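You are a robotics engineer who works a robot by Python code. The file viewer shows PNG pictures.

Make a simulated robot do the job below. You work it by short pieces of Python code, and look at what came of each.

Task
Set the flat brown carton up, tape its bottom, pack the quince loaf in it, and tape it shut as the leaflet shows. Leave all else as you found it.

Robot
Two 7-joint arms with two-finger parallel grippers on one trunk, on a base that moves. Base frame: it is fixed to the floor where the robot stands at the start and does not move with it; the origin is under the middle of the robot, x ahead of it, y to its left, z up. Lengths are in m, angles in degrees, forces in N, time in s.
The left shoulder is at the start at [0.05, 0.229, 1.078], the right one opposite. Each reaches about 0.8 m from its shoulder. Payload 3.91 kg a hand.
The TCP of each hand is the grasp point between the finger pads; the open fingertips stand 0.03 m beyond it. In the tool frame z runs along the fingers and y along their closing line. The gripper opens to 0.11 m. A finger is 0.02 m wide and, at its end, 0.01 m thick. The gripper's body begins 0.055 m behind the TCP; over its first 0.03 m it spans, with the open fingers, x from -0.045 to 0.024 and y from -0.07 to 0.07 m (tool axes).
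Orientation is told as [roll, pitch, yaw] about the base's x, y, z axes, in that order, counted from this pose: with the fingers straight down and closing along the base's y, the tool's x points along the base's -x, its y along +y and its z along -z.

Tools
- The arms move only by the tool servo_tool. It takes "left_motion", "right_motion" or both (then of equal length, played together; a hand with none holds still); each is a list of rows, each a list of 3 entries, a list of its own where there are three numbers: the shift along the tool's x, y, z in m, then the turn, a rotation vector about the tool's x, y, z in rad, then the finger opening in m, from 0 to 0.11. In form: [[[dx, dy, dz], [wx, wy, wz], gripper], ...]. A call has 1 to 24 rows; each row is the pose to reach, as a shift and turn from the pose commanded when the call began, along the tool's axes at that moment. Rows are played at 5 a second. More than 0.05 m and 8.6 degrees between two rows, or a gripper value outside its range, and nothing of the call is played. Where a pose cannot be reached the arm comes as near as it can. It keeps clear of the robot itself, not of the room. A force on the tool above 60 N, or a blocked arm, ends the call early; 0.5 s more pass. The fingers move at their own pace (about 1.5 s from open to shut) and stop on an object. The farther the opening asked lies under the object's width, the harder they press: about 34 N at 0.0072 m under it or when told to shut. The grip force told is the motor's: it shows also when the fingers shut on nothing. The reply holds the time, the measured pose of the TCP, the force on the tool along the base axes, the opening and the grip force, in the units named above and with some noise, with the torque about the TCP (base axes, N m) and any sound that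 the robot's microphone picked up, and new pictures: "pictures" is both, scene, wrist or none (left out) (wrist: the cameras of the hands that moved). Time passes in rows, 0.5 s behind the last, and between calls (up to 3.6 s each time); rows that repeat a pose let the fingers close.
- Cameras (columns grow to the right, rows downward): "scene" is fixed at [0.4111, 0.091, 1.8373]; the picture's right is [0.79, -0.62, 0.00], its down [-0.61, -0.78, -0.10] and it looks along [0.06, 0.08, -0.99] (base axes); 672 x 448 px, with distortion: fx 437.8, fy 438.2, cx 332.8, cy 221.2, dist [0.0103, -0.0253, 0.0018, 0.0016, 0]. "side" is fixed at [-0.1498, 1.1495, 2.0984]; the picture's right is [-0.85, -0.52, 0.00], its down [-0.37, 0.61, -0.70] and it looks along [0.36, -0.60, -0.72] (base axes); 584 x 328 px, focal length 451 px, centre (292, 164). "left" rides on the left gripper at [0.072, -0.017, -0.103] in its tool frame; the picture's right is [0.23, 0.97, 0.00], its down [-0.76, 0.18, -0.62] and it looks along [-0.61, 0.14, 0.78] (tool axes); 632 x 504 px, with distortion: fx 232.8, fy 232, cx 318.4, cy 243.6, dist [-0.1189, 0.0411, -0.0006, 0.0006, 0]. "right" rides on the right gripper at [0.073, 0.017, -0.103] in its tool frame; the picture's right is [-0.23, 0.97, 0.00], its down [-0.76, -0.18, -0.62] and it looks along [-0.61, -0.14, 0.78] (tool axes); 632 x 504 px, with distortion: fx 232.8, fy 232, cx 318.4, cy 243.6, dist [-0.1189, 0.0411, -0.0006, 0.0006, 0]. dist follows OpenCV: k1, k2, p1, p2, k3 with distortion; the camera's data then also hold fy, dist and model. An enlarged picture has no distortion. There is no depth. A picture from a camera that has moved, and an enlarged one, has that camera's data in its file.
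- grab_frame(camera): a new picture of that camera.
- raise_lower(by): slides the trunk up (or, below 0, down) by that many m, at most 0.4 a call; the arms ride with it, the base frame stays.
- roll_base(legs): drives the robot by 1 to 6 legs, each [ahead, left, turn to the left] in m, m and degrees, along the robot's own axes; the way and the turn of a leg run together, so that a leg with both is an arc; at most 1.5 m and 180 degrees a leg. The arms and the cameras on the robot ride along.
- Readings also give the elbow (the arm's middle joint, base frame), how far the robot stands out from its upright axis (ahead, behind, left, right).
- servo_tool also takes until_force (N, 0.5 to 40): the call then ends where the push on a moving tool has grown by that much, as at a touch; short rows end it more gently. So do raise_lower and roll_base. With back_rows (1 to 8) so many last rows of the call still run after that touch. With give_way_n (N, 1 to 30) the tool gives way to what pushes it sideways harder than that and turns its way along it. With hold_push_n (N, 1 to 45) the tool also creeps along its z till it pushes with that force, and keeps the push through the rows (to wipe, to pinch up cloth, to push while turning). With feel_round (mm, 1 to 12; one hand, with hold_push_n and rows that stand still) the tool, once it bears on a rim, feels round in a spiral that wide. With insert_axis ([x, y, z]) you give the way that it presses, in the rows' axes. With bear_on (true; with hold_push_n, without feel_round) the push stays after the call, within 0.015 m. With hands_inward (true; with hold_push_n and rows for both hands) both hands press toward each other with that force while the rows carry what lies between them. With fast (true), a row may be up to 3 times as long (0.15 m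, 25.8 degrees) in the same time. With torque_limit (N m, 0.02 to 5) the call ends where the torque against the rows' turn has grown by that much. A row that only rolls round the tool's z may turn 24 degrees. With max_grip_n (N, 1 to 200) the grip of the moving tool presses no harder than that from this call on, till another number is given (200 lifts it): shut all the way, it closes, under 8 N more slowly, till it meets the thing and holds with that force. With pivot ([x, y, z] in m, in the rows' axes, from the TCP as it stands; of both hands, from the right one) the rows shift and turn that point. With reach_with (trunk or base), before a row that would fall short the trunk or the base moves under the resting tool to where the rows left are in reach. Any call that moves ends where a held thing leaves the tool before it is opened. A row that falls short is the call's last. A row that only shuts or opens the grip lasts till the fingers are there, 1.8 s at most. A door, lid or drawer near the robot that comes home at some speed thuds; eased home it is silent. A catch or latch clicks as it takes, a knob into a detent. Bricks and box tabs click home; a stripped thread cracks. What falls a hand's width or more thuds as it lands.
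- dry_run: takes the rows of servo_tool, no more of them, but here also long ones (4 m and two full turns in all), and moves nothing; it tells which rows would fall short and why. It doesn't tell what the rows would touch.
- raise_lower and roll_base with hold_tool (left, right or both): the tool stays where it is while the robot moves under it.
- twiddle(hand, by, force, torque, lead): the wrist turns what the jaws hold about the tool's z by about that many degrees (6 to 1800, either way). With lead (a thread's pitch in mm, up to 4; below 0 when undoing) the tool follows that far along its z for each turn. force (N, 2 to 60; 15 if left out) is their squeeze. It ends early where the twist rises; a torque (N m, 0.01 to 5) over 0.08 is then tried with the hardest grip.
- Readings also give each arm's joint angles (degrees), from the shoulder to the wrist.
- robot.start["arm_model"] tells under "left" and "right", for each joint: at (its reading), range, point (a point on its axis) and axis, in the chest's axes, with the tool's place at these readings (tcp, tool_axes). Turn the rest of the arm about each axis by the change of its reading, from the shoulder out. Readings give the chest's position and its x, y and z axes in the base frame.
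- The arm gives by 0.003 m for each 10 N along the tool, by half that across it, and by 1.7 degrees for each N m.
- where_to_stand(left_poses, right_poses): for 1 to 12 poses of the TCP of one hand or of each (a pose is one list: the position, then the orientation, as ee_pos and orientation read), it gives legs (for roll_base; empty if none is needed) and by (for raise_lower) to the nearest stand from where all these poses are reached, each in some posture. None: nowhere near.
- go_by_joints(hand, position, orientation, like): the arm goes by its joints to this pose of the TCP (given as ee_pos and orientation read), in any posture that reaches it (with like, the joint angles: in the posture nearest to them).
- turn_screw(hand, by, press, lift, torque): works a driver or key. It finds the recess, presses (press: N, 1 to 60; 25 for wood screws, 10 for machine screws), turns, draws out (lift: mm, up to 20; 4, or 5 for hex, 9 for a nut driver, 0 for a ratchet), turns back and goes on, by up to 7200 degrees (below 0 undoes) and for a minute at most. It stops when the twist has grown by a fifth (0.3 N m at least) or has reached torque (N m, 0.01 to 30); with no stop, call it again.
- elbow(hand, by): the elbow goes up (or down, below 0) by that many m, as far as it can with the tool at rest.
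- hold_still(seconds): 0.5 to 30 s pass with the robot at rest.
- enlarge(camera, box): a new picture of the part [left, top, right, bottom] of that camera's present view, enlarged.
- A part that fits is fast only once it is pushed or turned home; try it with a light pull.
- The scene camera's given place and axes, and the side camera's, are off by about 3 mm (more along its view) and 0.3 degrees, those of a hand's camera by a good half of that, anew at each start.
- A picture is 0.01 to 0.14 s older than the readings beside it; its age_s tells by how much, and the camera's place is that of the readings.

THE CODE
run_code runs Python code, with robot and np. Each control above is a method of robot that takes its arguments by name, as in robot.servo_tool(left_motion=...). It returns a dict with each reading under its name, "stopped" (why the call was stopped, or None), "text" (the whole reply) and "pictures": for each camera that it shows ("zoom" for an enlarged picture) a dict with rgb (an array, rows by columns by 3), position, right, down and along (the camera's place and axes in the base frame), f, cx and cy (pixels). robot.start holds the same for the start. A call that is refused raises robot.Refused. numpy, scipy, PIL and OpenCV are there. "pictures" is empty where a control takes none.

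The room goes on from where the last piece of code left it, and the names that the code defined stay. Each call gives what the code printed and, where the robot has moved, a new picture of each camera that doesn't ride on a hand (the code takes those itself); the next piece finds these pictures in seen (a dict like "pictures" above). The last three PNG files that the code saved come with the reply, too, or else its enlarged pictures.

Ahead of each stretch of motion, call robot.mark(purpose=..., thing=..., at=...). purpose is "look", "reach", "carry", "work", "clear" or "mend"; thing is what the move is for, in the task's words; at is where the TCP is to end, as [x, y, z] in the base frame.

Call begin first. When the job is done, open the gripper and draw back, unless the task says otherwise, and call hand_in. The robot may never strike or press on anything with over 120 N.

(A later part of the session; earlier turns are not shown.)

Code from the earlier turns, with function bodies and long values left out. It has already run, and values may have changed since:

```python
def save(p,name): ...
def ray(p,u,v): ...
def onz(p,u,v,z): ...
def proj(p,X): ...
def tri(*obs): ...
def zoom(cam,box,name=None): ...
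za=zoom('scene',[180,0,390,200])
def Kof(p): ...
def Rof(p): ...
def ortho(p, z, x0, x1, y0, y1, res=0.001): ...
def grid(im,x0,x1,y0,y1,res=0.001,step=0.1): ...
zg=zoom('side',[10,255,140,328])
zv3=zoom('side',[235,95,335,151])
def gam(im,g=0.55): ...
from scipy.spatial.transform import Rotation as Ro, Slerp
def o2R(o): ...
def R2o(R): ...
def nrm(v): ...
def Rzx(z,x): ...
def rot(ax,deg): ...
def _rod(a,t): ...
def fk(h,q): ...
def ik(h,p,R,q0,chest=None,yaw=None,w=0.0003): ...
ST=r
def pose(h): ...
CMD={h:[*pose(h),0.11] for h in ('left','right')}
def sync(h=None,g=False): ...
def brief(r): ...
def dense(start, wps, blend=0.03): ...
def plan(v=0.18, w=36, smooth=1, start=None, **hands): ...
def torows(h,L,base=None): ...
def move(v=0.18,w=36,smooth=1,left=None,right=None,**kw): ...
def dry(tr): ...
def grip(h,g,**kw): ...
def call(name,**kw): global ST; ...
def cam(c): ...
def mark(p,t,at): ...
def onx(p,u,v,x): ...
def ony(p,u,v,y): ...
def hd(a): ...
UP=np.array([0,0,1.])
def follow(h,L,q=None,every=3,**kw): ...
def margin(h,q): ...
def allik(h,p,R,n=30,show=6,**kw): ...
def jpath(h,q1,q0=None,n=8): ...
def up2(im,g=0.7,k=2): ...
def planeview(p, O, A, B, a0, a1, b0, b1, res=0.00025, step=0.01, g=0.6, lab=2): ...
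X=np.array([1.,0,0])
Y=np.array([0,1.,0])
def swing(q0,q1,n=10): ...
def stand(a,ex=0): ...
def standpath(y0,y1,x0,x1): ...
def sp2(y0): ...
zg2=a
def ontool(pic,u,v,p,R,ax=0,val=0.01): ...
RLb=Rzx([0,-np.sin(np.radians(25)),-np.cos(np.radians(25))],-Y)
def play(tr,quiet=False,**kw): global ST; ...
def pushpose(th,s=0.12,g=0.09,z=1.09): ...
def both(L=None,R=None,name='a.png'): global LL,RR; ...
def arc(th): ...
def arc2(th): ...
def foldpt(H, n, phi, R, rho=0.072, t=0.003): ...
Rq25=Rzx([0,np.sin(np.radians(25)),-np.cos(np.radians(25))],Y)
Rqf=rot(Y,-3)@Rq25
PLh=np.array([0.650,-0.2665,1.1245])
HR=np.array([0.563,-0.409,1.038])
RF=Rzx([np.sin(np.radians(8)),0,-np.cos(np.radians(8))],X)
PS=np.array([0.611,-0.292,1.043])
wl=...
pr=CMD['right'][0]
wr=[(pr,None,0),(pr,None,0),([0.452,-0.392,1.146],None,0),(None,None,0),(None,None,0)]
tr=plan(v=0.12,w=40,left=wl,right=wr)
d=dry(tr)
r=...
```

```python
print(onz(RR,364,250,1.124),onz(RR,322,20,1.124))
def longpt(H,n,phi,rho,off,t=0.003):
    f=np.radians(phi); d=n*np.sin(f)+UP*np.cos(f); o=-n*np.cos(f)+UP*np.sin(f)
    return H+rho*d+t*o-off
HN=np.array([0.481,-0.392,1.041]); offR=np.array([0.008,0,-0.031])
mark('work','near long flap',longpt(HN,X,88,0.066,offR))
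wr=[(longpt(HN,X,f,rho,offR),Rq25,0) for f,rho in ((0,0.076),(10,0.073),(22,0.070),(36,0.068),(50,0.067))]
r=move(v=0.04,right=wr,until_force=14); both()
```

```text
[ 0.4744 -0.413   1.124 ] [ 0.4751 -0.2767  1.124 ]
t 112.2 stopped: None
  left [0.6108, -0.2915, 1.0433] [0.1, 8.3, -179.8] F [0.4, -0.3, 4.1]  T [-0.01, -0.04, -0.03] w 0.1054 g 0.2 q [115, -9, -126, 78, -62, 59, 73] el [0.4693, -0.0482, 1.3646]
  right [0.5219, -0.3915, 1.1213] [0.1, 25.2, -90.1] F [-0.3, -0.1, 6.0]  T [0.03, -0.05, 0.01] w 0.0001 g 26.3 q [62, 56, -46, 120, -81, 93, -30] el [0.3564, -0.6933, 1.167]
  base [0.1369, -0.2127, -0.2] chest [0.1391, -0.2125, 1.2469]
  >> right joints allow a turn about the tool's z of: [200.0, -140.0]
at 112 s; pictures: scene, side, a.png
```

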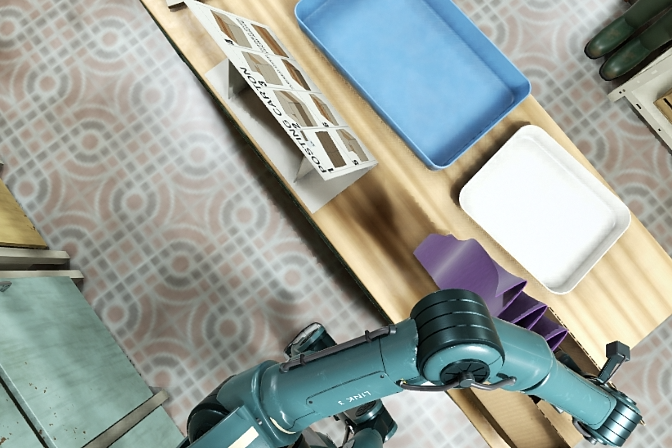

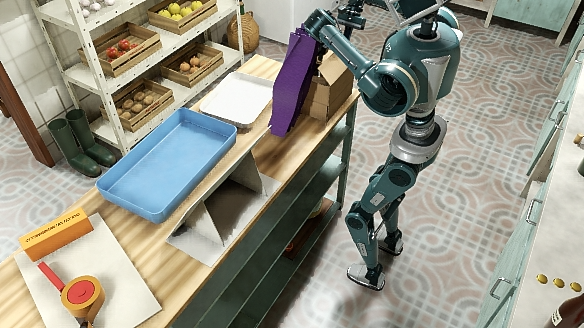

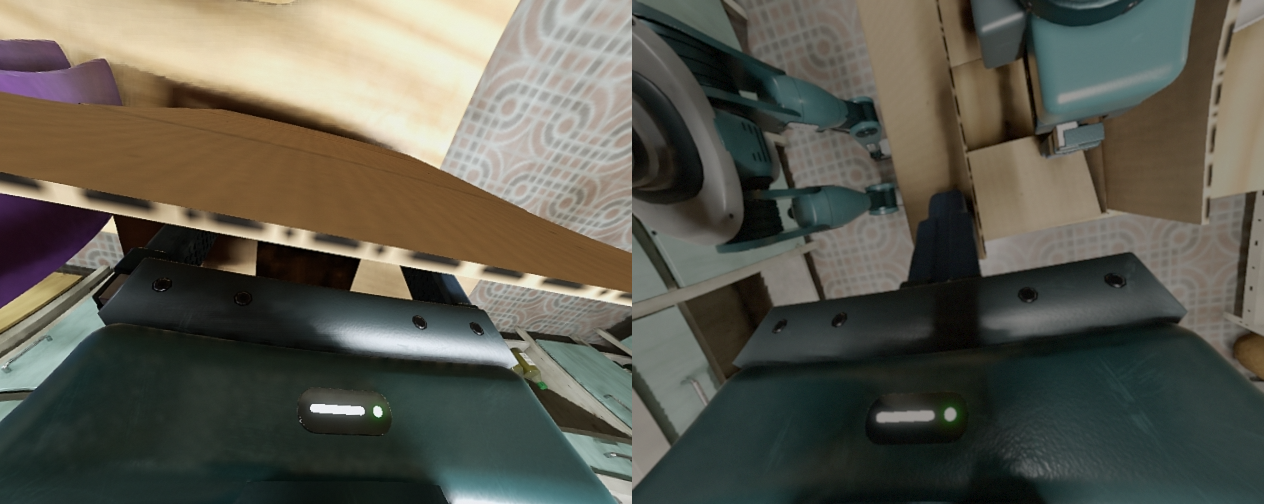

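```python
wr=[(longpt(HN,X,f,rho,offR),Rq25,0) for f,rho in ((63,0.067),(76,0.067),(89,0.067))]
r=move(v=0.04,right=wr,until_force=12)
HF=np.array([0.648,-0.262,1.041])
RF0=Rzx([0,0,-1],X); offL=np.array([-0.01,0,-0.03])
mark('reach','far long flap',longpt(HF,-X,0,0.076,offL))
tr=plan(v=0.14,w=40,left=[([0.611,-0.285,1.10],RF,0.105),([0.62,-0.27,1.17],RF,0.07),([0.678,-0.262,1.172],RF0,0.06),([0.678,-0.262,1.147],RF0,0.06)]); d=dry(tr)
if 'every row' in d['text']: r=play(tr); both()
```

```text
t 114.5 stopped: None
  left [0.609, -0.2918, 1.0441] [0.1, 8.0, -179.8] F [-0.8, 0.4, 6.5]  T [0.03, 0.08, 0.0] w 0.1055 g 0.6 q [115, -9, -126, 78, -61, 59, 73] el [0.4693, -0.0482, 1.3646]
  right [0.5396, -0.3916, 1.08] [0.3, 25.0, -90.1] F [3.0, 0.4, 5.3]  T [0.04, -0.13, 0.0] w 0.0001 g 26.8 q [57, 55, -49, 117, -87, 89, -34] el [0.3538, -0.6883, 1.154]
  base [0.1369, -0.2126, -0.2] chest [0.1392, -0.2123, 1.2469]
  >> right joints allow a turn about the tool's z of: [200.0, -130.0]
9 rows; every row is in reach
t 116.8 stopped: None
  left [0.6765, -0.262, 1.1476] [0.0, -0.3, 180.0] F [0.3, 0.4, 0.0]  T [0.01, 0.01, -0.01] w 0.0605 g 0.1 q [113, -8, -118, 50, -52, 84, 50] el [0.4699, -0.0447, 1.3604]
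  right [0.5389, -0.3915, 1.0784] [0.1, 24.9, -90.1] F [0.7, 0.7, 4.8]  T [0.02, -0.06, 0.0] w 0.0001 g 26.2 q [57, 55, -49, 117, -86, 89, -34] el [0.3574, -0.6882, 1.1543]
  base [0.1369, -0.2126, -0.2] chest [0.1396, -0.2125, 1.2469]
  >> left joints allow a turn about the tool's z of: [220.0, -130.0]
at 117 s; pictures: scene, side, a.png
```

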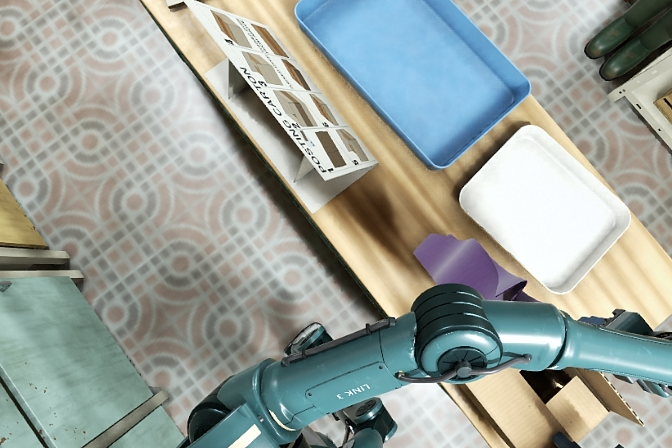

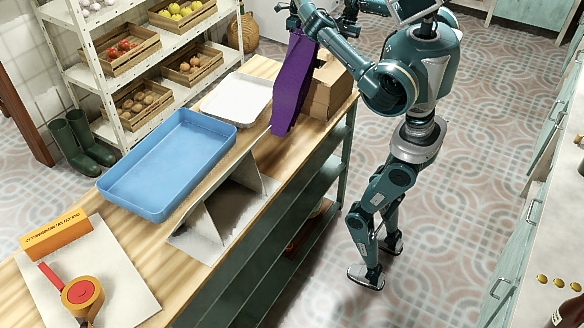

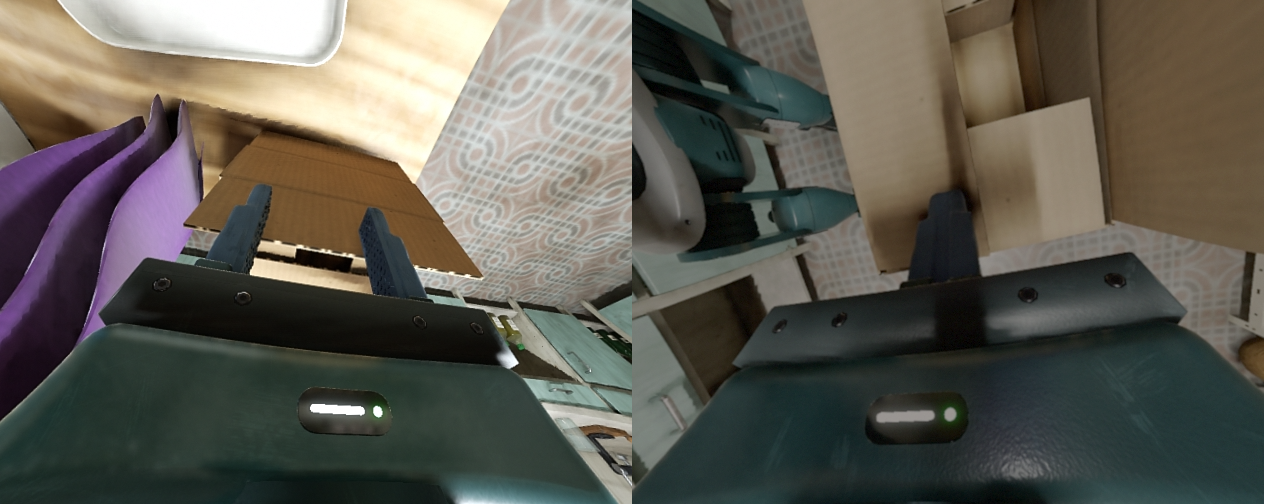

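```python
print(onz(LL,184,224,1.124),onz(LL,483,276,1.124))
mark('work','far long flap',longpt(HF,-X,89,0.067,offL))
wl=[(longpt(HF,-X,f,rho,offL),RF0,0.06) for f,rho in ((0,0.076),(10,0.073),(22,0.070),(36,0.068),(50,0.068),(63,0.068),(76,0.068),(89,0.068))]
r=move(v=0.045,left=wl+[(None,None,None,0.4)]); both()
```

```text
[ 0.6466 -0.1774  1.124 ] [ 0.6481 -0.4109  1.124 ]
t 120.3 stopped: None
  left [0.5882, -0.2644, 1.0775] [0.9, -0.2, 180.0] F [-1.1, -2.8, 6.0] [-1.24, -2.17, 6.48] T [-0.29, 0.1, -0.02] w 0.0603 g 1.0 q [117, -1, -121, 82, -56, 66, 68] el [0.4716, -0.0119, 1.3784]
  right [0.5386, -0.3915, 1.0781] [0.2, 25.0, -90.1] F [0.6, 2.0, 2.6] [1.5, 0.62, 2.75] T [0.06, -0.02, -0.02] w 0.0001 g 26.2 q [57, 55, -49, 117, -87, 89, -34] el [0.3538, -0.689, 1.153]
  base [0.1369, -0.2126, -0.2] chest [0.1391, -0.2126, 1.2474]
  >> left joints allow a turn about the tool's z of: [240.0, -120.0]
at 120 s; pictures: scene, side, a.png
```

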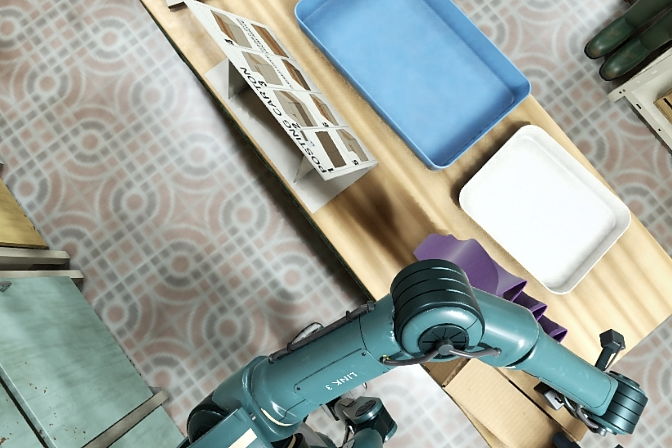

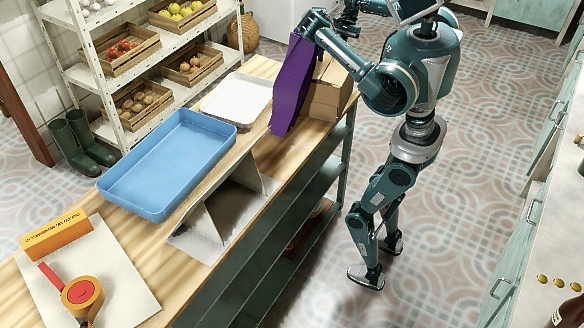

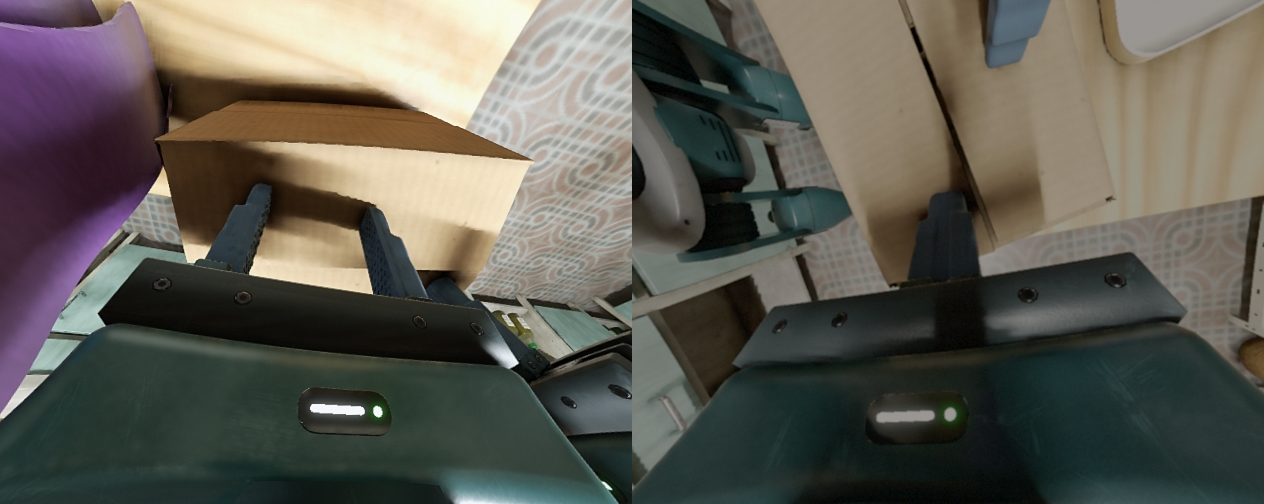

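```python
r=call('hold_still',seconds=3); both()
save(np.hstack([planeview(RR,[0,0,1.045],-Y,X,0.14,0.45,0.44,0.70,res=0.0005,step=0.02,g=0.6),planeview(LL,[0,0,1.045],-Y,X,0.14,0.45,0.44,0.70,res=0.0005,step=0.02,g=1)]),'a.png')
save(zoom('side',[280,20,380,110]),'b.png')
```

```text
t 123.3 stopped: None
  left [0.5882, -0.2644, 1.0771] [0.6, -0.2, 179.8] F [-2.0, -2.3, 4.2] [-1.66, -2.24, 5.78] T [-0.24, 0.1, -0.01] w 0.0603 g 1.4 q [117, -1, -121, 82, -56, 66, 68] el [0.4716, -0.0119, 1.3784]
  right [0.5385, -0.3916, 1.0782] [0.2, 25.0, -90.1] F [1.3, 1.1, 2.3] [1.24, 0.99, 2.95] T [0.04, -0.06, 0.02] w 0.0001 g 26.2 q [57, 55, -49, 117, -87, 89, -34] el [0.3543, -0.6851, 1.1571]
  base [0.1369, -0.2127, -0.2] chest [0.1391, -0.2127, 1.2474]
at 123 s; pictures: scene, side, a.png, b.png
```

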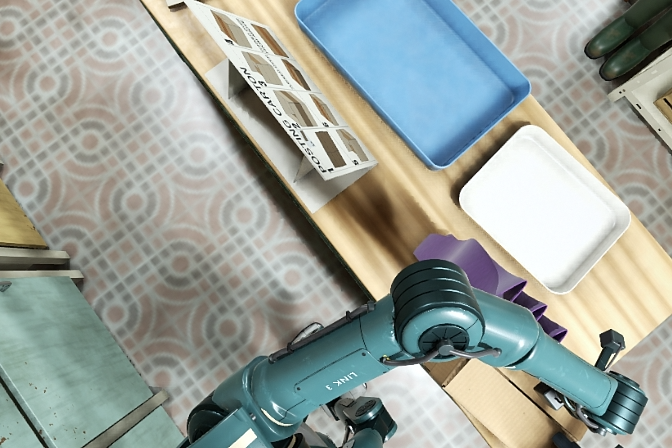

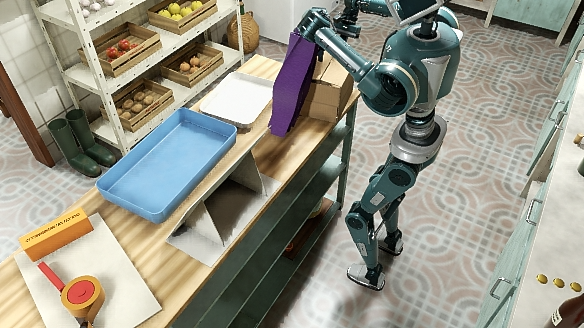

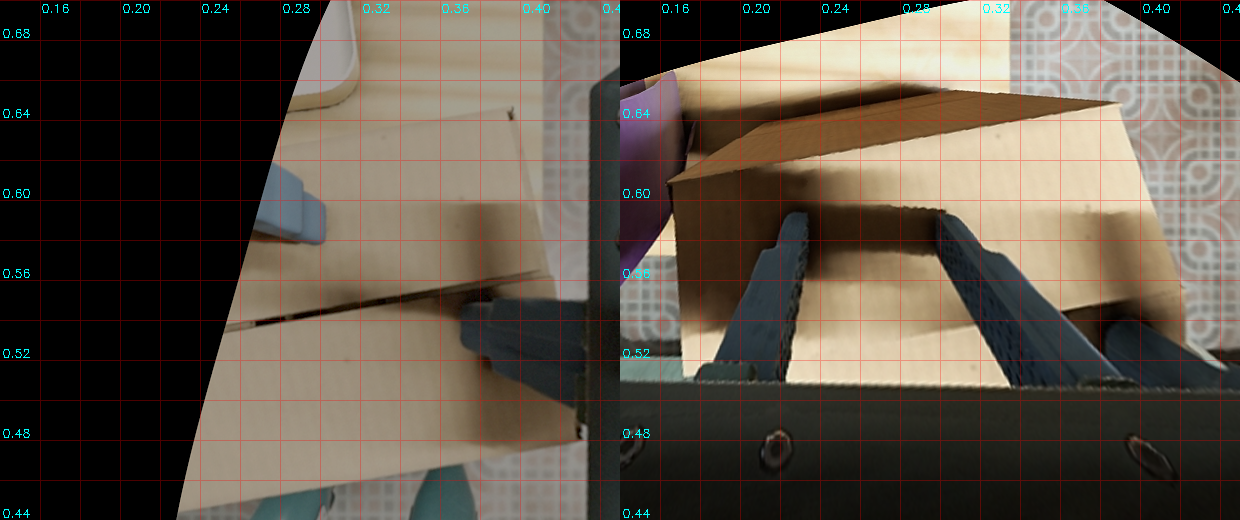

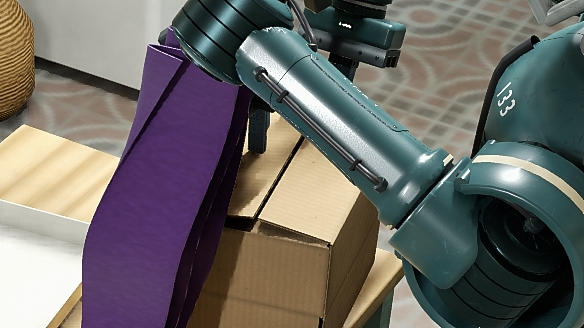

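```python
for n,a,b in [('handle end top',(298,62),(193,445)),('handle root top',(488,275),(338,374)),('hub',(633,325),(415,334)),('blade top',(707,598),(571,277)),('blade bottom',(748,655),(500,223))]:
    print(n,tri((zg,a[0]/2,a[1]/2),(zg2,*b)))
zb=zoom('side',[0,190,180,328])
print('mat corner',tri((zb,385,282),(zg2,495,63)))
save(planeview(zg,[0,0,0.915],-Y,X,-1.05,-0.8,0.56,0.94,res=0.0004,step=0.02,g=1),'a.png')
save(up2(zg2,0.8),'b.png')
```

```text
handle end top (array([0.8827, 0.9098, 0.9103]), [0.0003, 0.0003])
handle root top (array([0.7569, 0.9308, 0.9141]), [0.0017, 0.0017])
hub (array([0.6922, 0.9209, 0.9241]), [0.0045, 0.0045])
blade top (array([0.6094, 0.9693, 0.9195]), [0.0002, 0.0002])
blade bottom (array([0.6114, 0.9682, 0.8706]), [0.0032, 0.0032])
mat corner (array([0.4927, 0.8223, 0.8629]), [0.0014, 0.0014])
at 123 s; pictures: a.png, b.png
```

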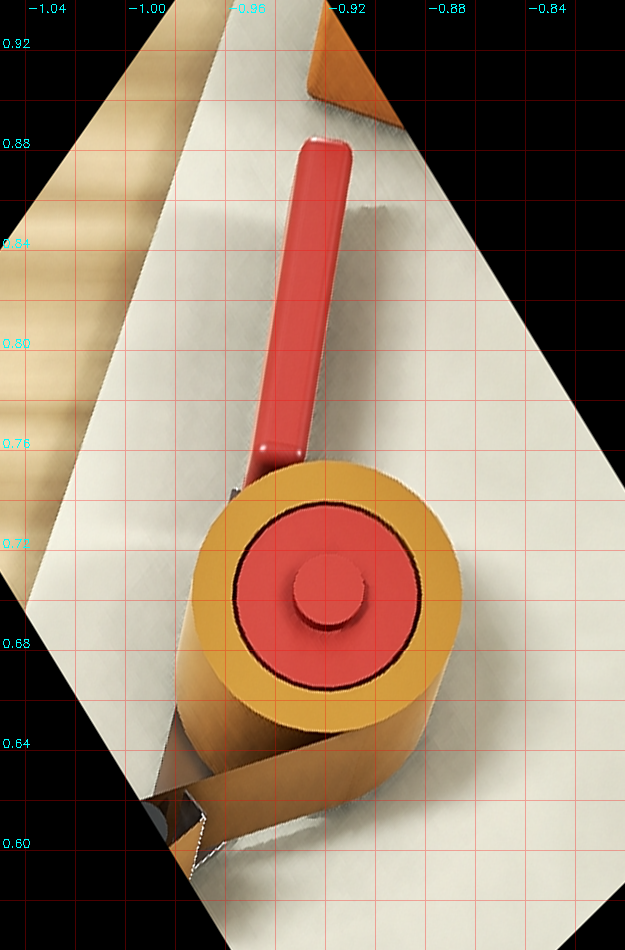

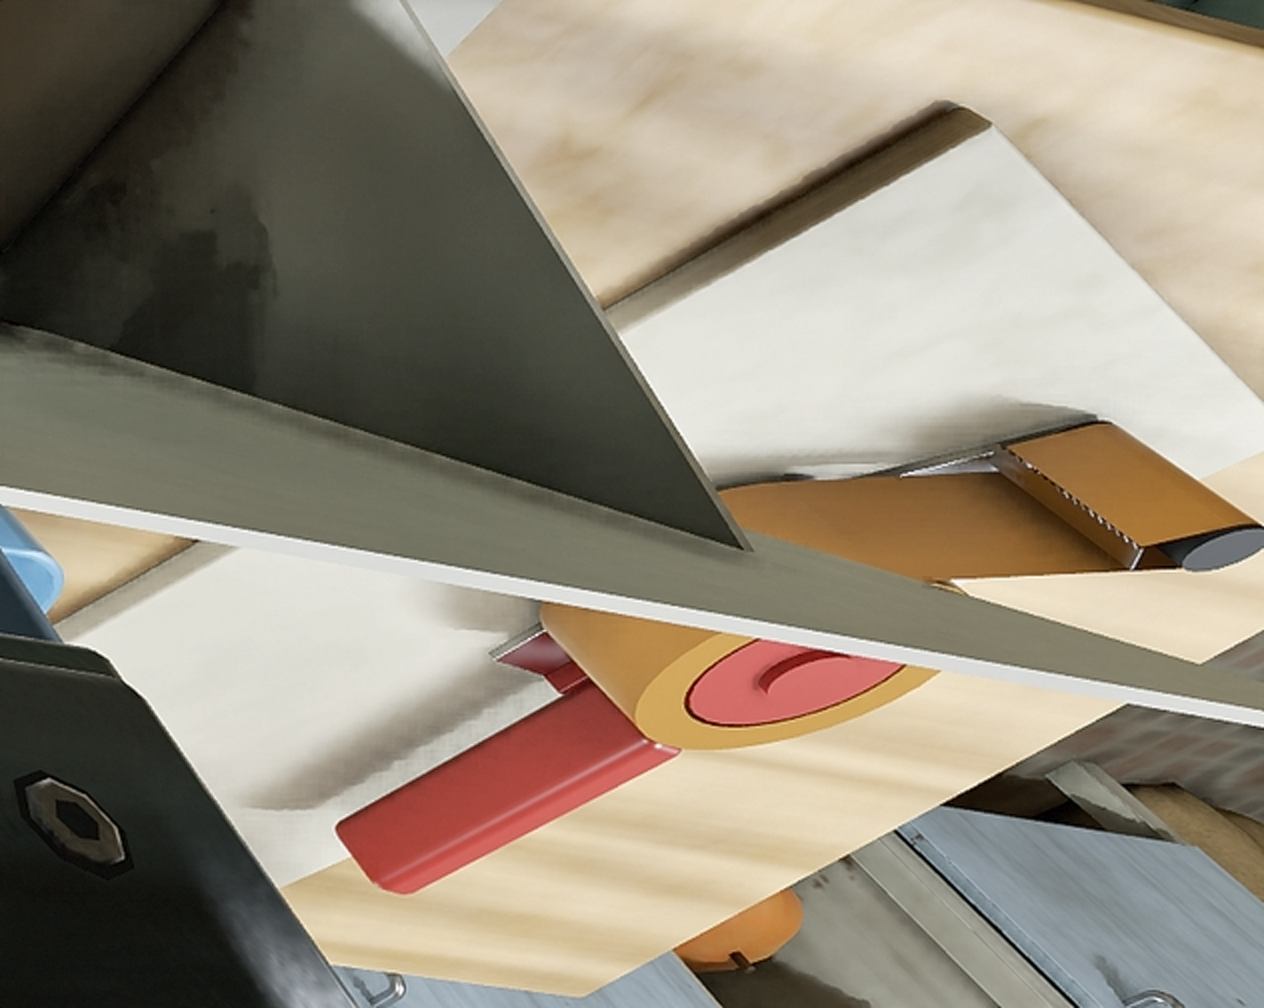

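```python
mark('clear','carton',[0.6,-0.24,1.19])
wl=[([0.592,-0.264,1.11],RF0,0.06),([0.60,-0.26,1.15],RF0,0.06),([0.60,-0.24,1.20],RF0,0.06)]
wr=[([0.535,-0.392,1.11],Rq25,0),([0.527,-0.395,1.15],Rq25,0),([0.527,-0.42,1.20],Rq25,0)]
r=move(v=0.09,left=wl,right=wr); both()
save(zoom('side',[280,20,380,110]),'b.png')
```

```text
t 125.5 stopped: None
  left [0.5994, -0.2406, 1.1995] [0.1, 0.1, -180.0] F [1.1, -1.0, 0.4]  T [-0.02, -0.02, 0.02] w 0.0601 g 0.0 q [126, 3, -114, 76, -50, 81, 62] el [0.445, 0.0162, 1.4222]
  right [0.5248, -0.4181, 1.2016] [-0.1, 24.8, -90.0] F [0.2, -0.1, -0.5]  T [-0.03, 0.01, 0.02] w 0.0001 g 26.5 q [72, 55, -41, 114, -72, 103, -29] el [0.3682, -0.6876, 1.2036]
  base [0.1369, -0.2126, -0.2] chest [0.1385, -0.2137, 1.2463]
  >> left joints allow a turn about the tool's z of: [240.0, -130.0]
  >> right joints allow a turn about the tool's z of: [200.0, -140.0]
at 126 s; pictures: scene, side, a.png, b.png
```

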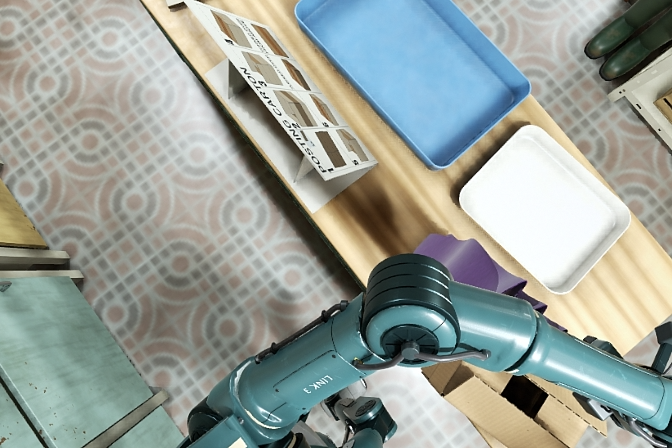

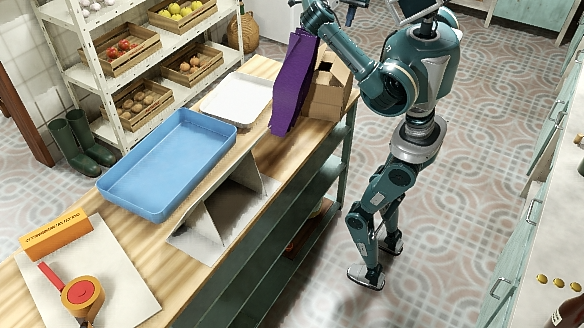

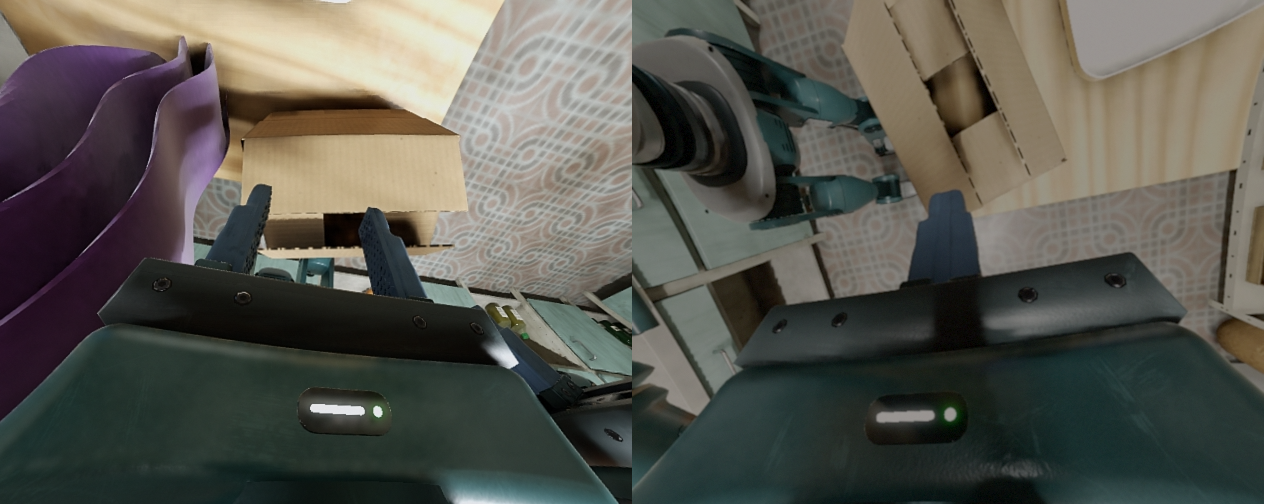

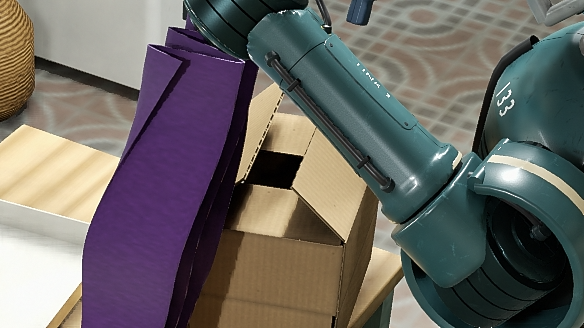

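```python
print('far flap right corner',tri((LL,468,211),(RR,397,177)),'far hinge right',tri((LL,458,135),(RR,434,160)))
print(onz(LL,243,139,1.043),onz(LL,458,135,1.043),onz(RR,211,45,1.043))
def taping_check(sv,S0pt,base,head,sgn,cz=1.248,show=True):
    nv=np.cross(UP,sv); chest=np.array([base[0],base[1],cz]); q=None
    for s,z,e in ((-0.012,0.995,105),(-0.012,1.05,100),(0.06,1.057,80),(0.15,1.057,55),(0.244,1.057,30),(0.256,0.995,30),(0.275,0.98,50)):
        a=sv*np.cos(np.radians(e))+UP*np.sin(np.radians(e)); b=-sv*np.sin(np.radians(e))+UP*np.cos(np.radians(e))
        p=np.array([*S0pt,0])+sv*s+UP*z+0.18*a+0.034*b; R=Rzx(-nv,sgn*a)
        if q is None: q=np.array([40,70,-60,130,0,30,0])
        q,e1,e2,el=ik('left',p,R,q,chest=chest,yaw=head); print(s,e,p.round(3),q.round().astype(int),round(e1,3),round(e2,1),el.round(3))
sv=hd(100); nv=hd(190); S0pt=np.array([0.566,-0.413])
for ds,dn,dh in ((-0.31,0.23,-25),(-0.27,0.33,-35)):
    base=S0pt+sv[:2]*ds+nv[:2]*dn; print('base',base,100+dh)
    for sgn in (1,-1): print(sgn); taping_check(sv,S0pt,base,100+dh,sgn)
```

```text
far flap right corner (array([ 0.5943, -0.4014,  1.1018]), [0.0005, 0.0005]) far hinge right (array([ 0.6537, -0.3902,  1.0349]), [0.0012, 0.0012])
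[ 0.5936 -0.1589  1.043 ] [ 0.6534 -0.3843  1.043 ] [ 0.4278 -0.2087  1.043 ]
base [ 0.3933 -0.7582] 75
1
-0.012 105 [ 0.582 -0.503  1.16 ] [  77   23 -102  138  -22  -52 -103] 0.0 0.0 [ 0.16  -0.349  1.177]
-0.012 100 [ 0.579 -0.489  1.221] [ 86  25 -94 140  -7 -50 -99] 0.0 0.0 [ 0.151 -0.343  1.227]
0.06 80 [ 0.556 -0.356  1.24 ] [ 85  40 -86 124   4 -19 -88] 0.0 0.0 [ 0.07  -0.363  1.228]
0.15 55 [ 0.527 -0.191  1.224] [ 89  40 -93  91  14  14 -70] 0.0 0.0 [ 0.073 -0.361  1.243]
0.244 30 [ 0.5   -0.036  1.176] [ 85  17 -99  30  14  53 -41] 0.0 0.0 [ 0.193 -0.341  1.221]
0.256 30 [ 0.497 -0.024  1.114] [ 78   7 -99   8  15  63 -44] 0.006 1.4 [ 0.248 -0.354  1.181]
0.275 50 [ 0.503 -0.054  1.14 ] [ 81  21 -95  39  11  48 -66] 0.0 0.0 [ 0.172 -0.344  1.2  ]
-1
-0.012 105 [ 0.582 -0.503  1.16 ] [ 32  19 -67 138   3 -44  20] 0.0 0.0 [ 0.15  -0.468  0.999]
-0.012 100 [ 0.579 -0.489  1.221] [ 42  15 -60 140  15 -54  24] 0.0 0.0 [ 0.181 -0.432  1.028]
0.06 80 [ 0.556 -0.356  1.24 ] [ 48  26 -46 124  49 -38  24] 0.0 0.0 [ 0.123 -0.405  1.068]
0.15 55 [ 0.527 -0.191  1.224] [ 48  19 -28  92  88 -46  -2] 0.0 0.0 [ 0.158 -0.402  1.064]
0.244 30 [ 0.5   -0.036  1.176] [ 69   7 -16  30 104 -63 -21] 0.0 0.0 [ 0.231 -0.358  1.155]
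0.256 30 [ 0.497 -0.024  1.114] [ 74   4 -13   8 107 -66 -39] 0.006 1.4 [ 0.248 -0.354  1.181]
0.275 50 [ 0.503 -0.054  1.14 ] [ 61   7 -16  39 103 -61 -41] 0.0 0.0 [ 0.224 -0.372  1.116]
base [ 0.2879 -0.7362] 65
1
-0.012 105 [ 0.582 -0.503  1.16 ] [  79    9 -101  126  -18  -64 -101] 0.0 0.0 [ 0.202 -0.307  1.186]
-0.012 100 [ 0.579 -0.489  1.221] [  86   12  -93  129   -6  -62 -100] 0.0 0.0 [ 0.192 -0.298  1.224]
0.06 80 [ 0.556 -0.356  1.24 ] [ 83  31 -84 121   3 -34 -89] 0.0 0.0 [ 0.088 -0.286  1.214]
0.15 55 [ 0.527 -0.191  1.224] [ 84  39 -86  95  17  -1 -77] 0.0 0.0 [ 0.046 -0.289  1.223]
0.244 30 [ 0.5   -0.036  1.176] [ 86  27 -98  50  18  34 -47] 0.0 0.0 [ 0.108 -0.284  1.225]
0.256 30 [ 0.497 -0.024  1.114] [ 79  22 -96  37  19  42 -52] 0.0 0.0 [ 0.137 -0.291  1.189]
0.275 50 [ 0.503 -0.054  1.14 ] [ 79  29 -91  54  13  31 -71] 0.0 0.0 [ 0.099 -0.288  1.195]
-1
-0.012 105 [ 0.582 -0.503  1.16 ] [ 28   3 -65 126  -8 -50  16] 0.0 0.0 [ 0.169 -0.459  0.977]
-0.012 100 [ 0.579 -0.489  1.221] [ 35  -2 -58 129   1 -60  17] 0.0 0.0 [ 0.206 -0.439  1.   ]
0.06 80 [ 0.556 -0.356  1.24 ] [ 39   7 -38 121  31 -51  21] 0.0 0.0 [ 0.165 -0.394  1.019]
0.15 55 [ 0.527 -0.191  1.224] [ 43  10 -21  95  65 -48   9] 0.0 0.0 [ 0.154 -0.371  1.038]
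0.244 30 [ 0.5   -0.036  1.176] [ 58   6  -6  50  86 -56  -8] 0.0 0.0 [ 0.189 -0.333  1.104]
0.256 30 [ 0.497 -0.024  1.114] [ 59   5  -2  37  91 -57 -23] 0.0 0.0 [ 0.196 -0.335  1.105]
0.275 50 [ 0.503 -0.054  1.14 ] [ 52   5  -6  54  86 -55 -30] 0.0 0.0 [ 0.186 -0.351  1.075]
at 126 s; pictures: none, as the robot has not moved
```

```python
lt=tri((za,424,404),(zv3,211,836-656)); print('leaflet top',lt)
if lt[0][2]<1.11:
    mark('reach','tape gun',[0.785,0.935,0.905])
    r=call('roll_base',legs=[[0.075,0.99,0]]); both()
```

```text
leaflet top (array([0.4939, 0.2158, 1.1163]), [0.0065, 0.0065])
at 126 s; pictures: none, as the robot has not moved
```

```python
mark('reach','tape gun',[0.785,0.935,0.905])
r=call('roll_base',legs=[[0.075,0.99,0]]); both()
```

```text
t 132.7 stopped: stopped in leg 1: the robot was blocked (the scanner: something stands in the base's way); the commanded pose is now the measured one
  left [0.6242, 0.0677, 1.1981] [0.1, -0.1, 180.0] F [-0.5, -0.1, -0.1]  T [-0.01, -0.01, 0.03] w 0.0601 g 0.1 q [126, 3, -114, 76, -50, 81, 62] el [0.4694, 0.3262, 1.4198]
  right [0.5506, -0.1103, 1.2021] [-0.1, 24.8, -90.2] F [-0.2, -0.7, 0.2]  T [0.02, 0.0, -0.01] w 0.0001 g 26.4 q [72, 55, -41, 114, -72, 103, -29] el [0.3947, -0.3789, 1.2004]
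  base [0.1605, 0.0929, -0.3] chest [0.1619, 0.0956, 1.2478]
  >> stops so far: 1
  >> stopped in leg 1: the robot was blocked (the scanner: something stands in the base's way); the commanded pose is now the measured one
at 133 s; pictures: scene, side, a.png
```

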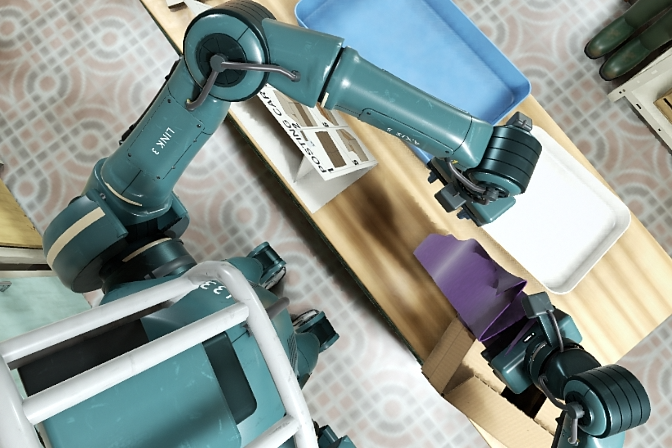

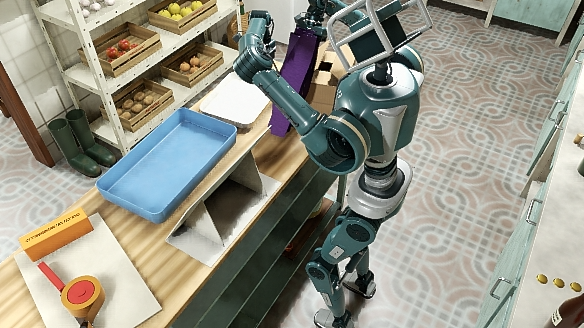

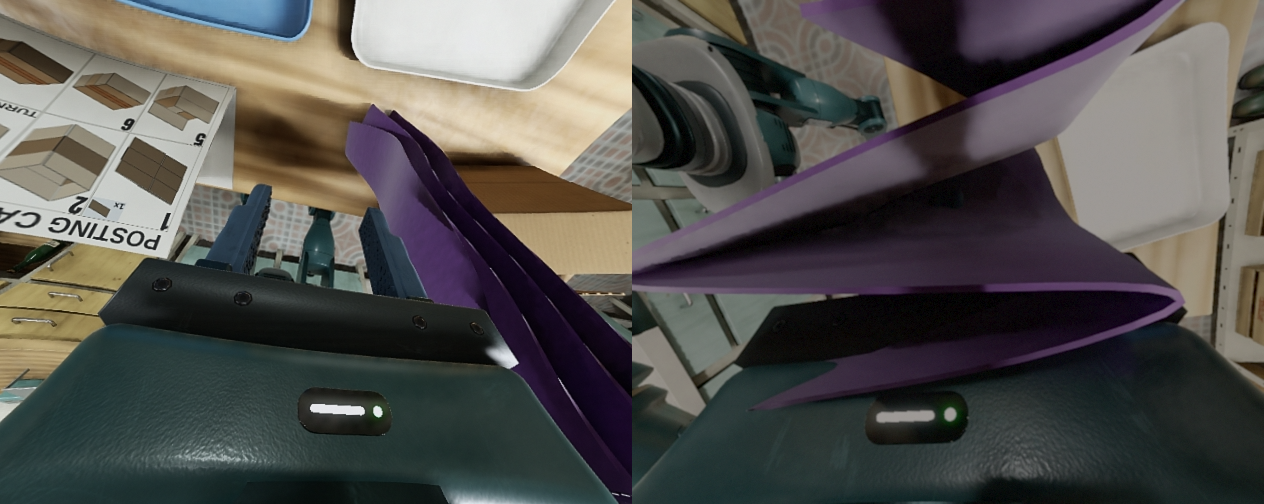

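```python
def legs_to(*targets):
    x,y,h=ST['robot x, y, heading']; out=[]
    for tx,ty,th in targets:
        d=rot(UP,-h)@np.array([tx-x,ty-y,0]); t=np.radians(th-h)
        if abs(t)>1e-3: d=rot(UP,-(th-h)/2)@d*(t/2)/np.sin(t/2)
        out.append([float(d[0]),float(d[1]),float(th-h)]); x,y,h=tx,ty,th
    return out
lg=legs_to((0.13,0.80,-35)); print(lg)
r=call('roll_base',legs=lg); both()
Rgun=Rzx([0,0,-1],-hd(-8.5))
out=allik('left',[0.70,0.95,1.10],Rgun,show=8)
```

```text
[[-0.2472190113867997, 0.6748327763498433, -34.7]]
t 139.0 stopped: None
  left [0.4933, 0.516, 1.1998] [-0.1, 0.0, 145.1] F [-1.1, 0.6, -0.5]  T [-0.04, -0.01, 0.02] w 0.0601 g 0.1 q [126, 3, -114, 76, -50, 81, 62] el [0.5135, 0.8157, 1.4221]
  right [0.3331, 0.4112, 1.2021] [-0.1, 24.8, -124.9] F [-0.1, 0.1, 0.5]  T [0.01, 0.05, -0.03] w 0.0001 g 26.7 q [72, 55, -41, 114, -72, 103, -29] el [0.0493, 0.2794, 1.2008]
  base [0.1317, 0.7994, -35.0] chest [0.1308, 0.8014, 1.2471]
  >> stops so far: 1
   28 [-13 119  -1 106 115 -69  41] [0.501 1.152 1.39 ]
   27 [-25 100  26 106  99 -88  47] [0.512 1.185 1.298]
   24 [ -36   98   39  106  -83   91 -133] [0.514 1.186 1.281]
   19 [ 110   85 -104  106   94  -96   47] [0.516 1.186 1.259]
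   18 [ 101   85  -94  106  -87   97 -133] [0.517 1.186 1.255]
   18 [ 93  85 -85 106  92 -97  48] [0.517 1.185 1.251]
   15 [  64   84  -54  106  -90  100 -132] [0.519 1.184 1.236]
   9 [121 -14 115 106  64  68 126] [0.49  0.763 1.396]
at 139 s; pictures: scene, side, a.png
```

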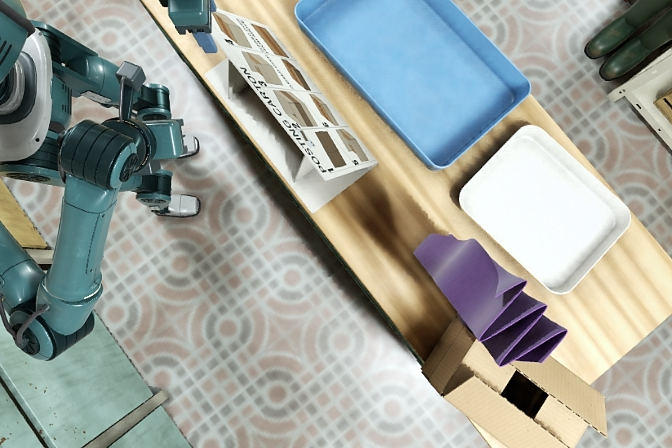

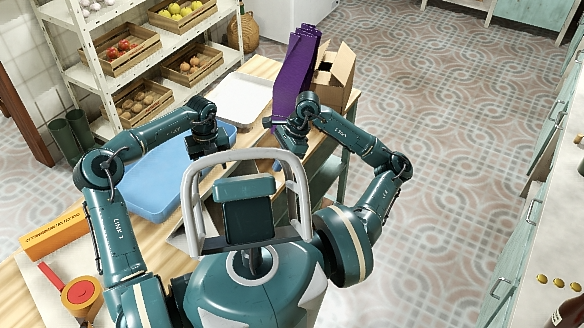

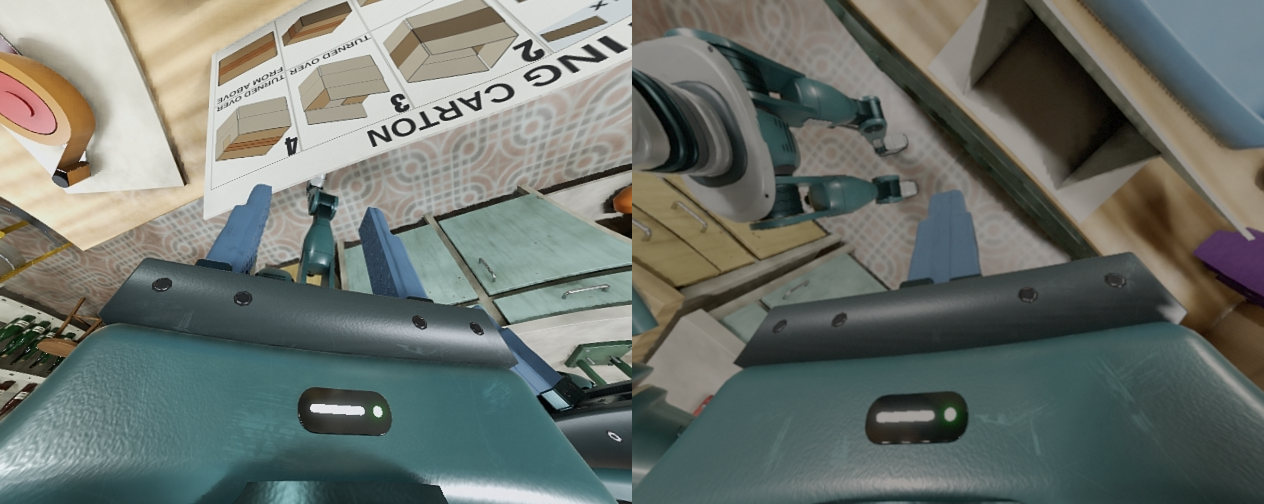

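```python
S7=zoom('scene',[410,300,630,448]); D7=zoom('side',[290,30,380,130])
a0=hd(-8.5); Rpre=rot(hd(81.5),10)@Rgun; Ppre=np.array([0.725,0.945,1.08]); print(Rpre[:,2])
q1=ik('left',Ppre,Rpre,[122,65,-115,95,110,-85,45])[0]; print(q1); jpath('left',q1)
save(zoom('left',[190,0,420,180]),'a.png'); save(planeview(S7,[0,0,1.043],-Y,X,0.12,0.47,0.40,0.70,res=0.0004,step=0.02,g=1),'b.png')
```

```text
[-0.1717  0.0257 -0.9848]
[ 119.0593   75.0214 -121.8993   91.1094  103.5726  -93.8709   40.1647]
0.0 [0.494 0.516 1.199] z [-0. -0. -1.] wrist [0.495 0.516 1.389] el [0.513 0.814 1.422]
0.12 [0.49  0.477 1.232] z [-0.33 -0.41 -0.85] wrist [0.554 0.555 1.393] el [0.541 0.854 1.416]
0.25 [0.539 0.45  1.296] z [-0.36 -0.79 -0.49] wrist [0.607 0.6   1.39 ] el [0.562 0.897 1.405]
0.38 [0.643 0.463 1.351] z [-0.05 -0.99 -0.16] wrist [0.654 0.651 1.381] el [0.577 0.941 1.391]
0.5 [0.769 0.532 1.357] z [ 0.4  -0.91 -0.05] wrist [0.693 0.706 1.367] el [0.585 0.986 1.374]
0.62 [0.864 0.644 1.302] z [ 0.74 -0.63 -0.24] wrist [0.723 0.763 1.348] el [0.586 1.031 1.354]
0.75 [0.885 0.768 1.209] z [ 0.74 -0.29 -0.61] wrist [0.744 0.823 1.324] el [0.579 1.074 1.332]
0.88 [0.828 0.873 1.122] z [ 0.38 -0.05 -0.92] wrist [0.755 0.882 1.297] el [0.565 1.115 1.308]
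1.0 [0.725 0.945 1.08 ] z [-0.17  0.03 -0.98] wrist [0.758 0.94  1.267] el [0.545 1.152 1.284]
at 139 s; pictures: a.png, b.png
```

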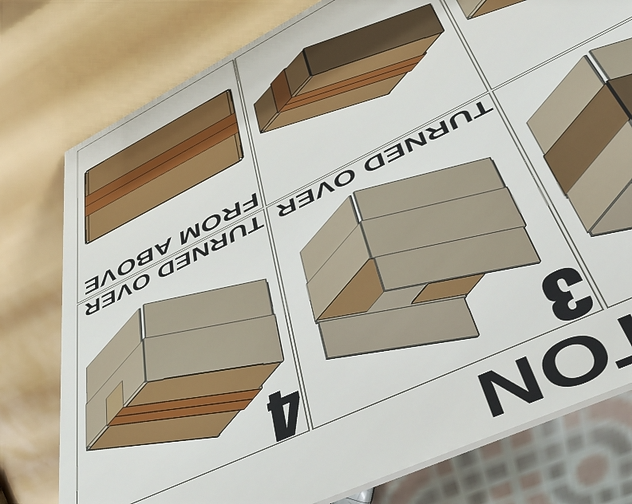

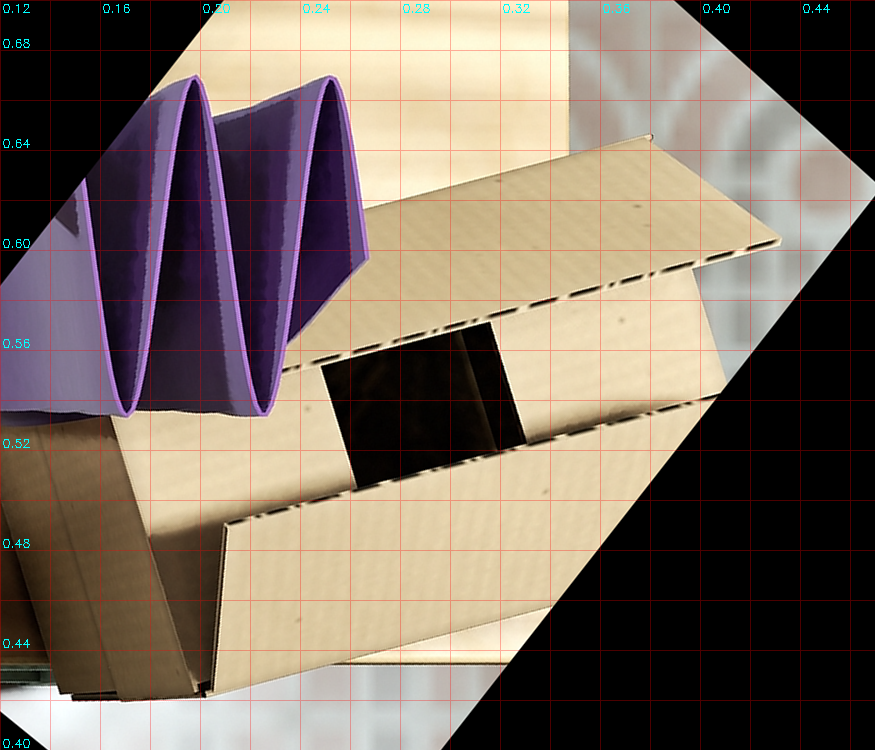

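```python
def fkw(h,q):
    C=np.array(ST['chest axes']).T; p,R,_=fk(h,q); return C@p+np.array(ST['chest position']),Ro.from_matrix(C@R).as_matrix()
try:
    r=call('go_by_joints',hand='left',position=Ppre.tolist(),orientation=R2o(Rpre).tolist(),like=q1.tolist())
    L8=cam('left'); save(up2(L8,1),'a.png')
except robot.Refused as e: print(e)
```

```text
t 143.5 stopped: None
  left [0.7255, 0.9457, 1.0798] [-0.1, 10.1, -8.5] F [0.6, 0.3, -0.3]  T [0.01, 0.02, 0.04] w 0.0601 g 0.1 q [115, 76, -117, 91, 103, -95, 40] el [0.5459, 1.1532, 1.2793]
  right [0.3328, 0.4107, 1.202] [-0.1, 24.8, -124.9] F [-0.7, 0.8, 0.2]  T [0.01, -0.01, 0.02] w 0.0001 g 26.2 q [72, 55, -41, 114, -72, 103, -29] el [0.0493, 0.2794, 1.2008]
  base [0.1316, 0.7993, -35.0] chest [0.1313, 0.8019, 1.2471]
  >> stops so far: 1
at 143 s; pictures: scene, side, a.png
```

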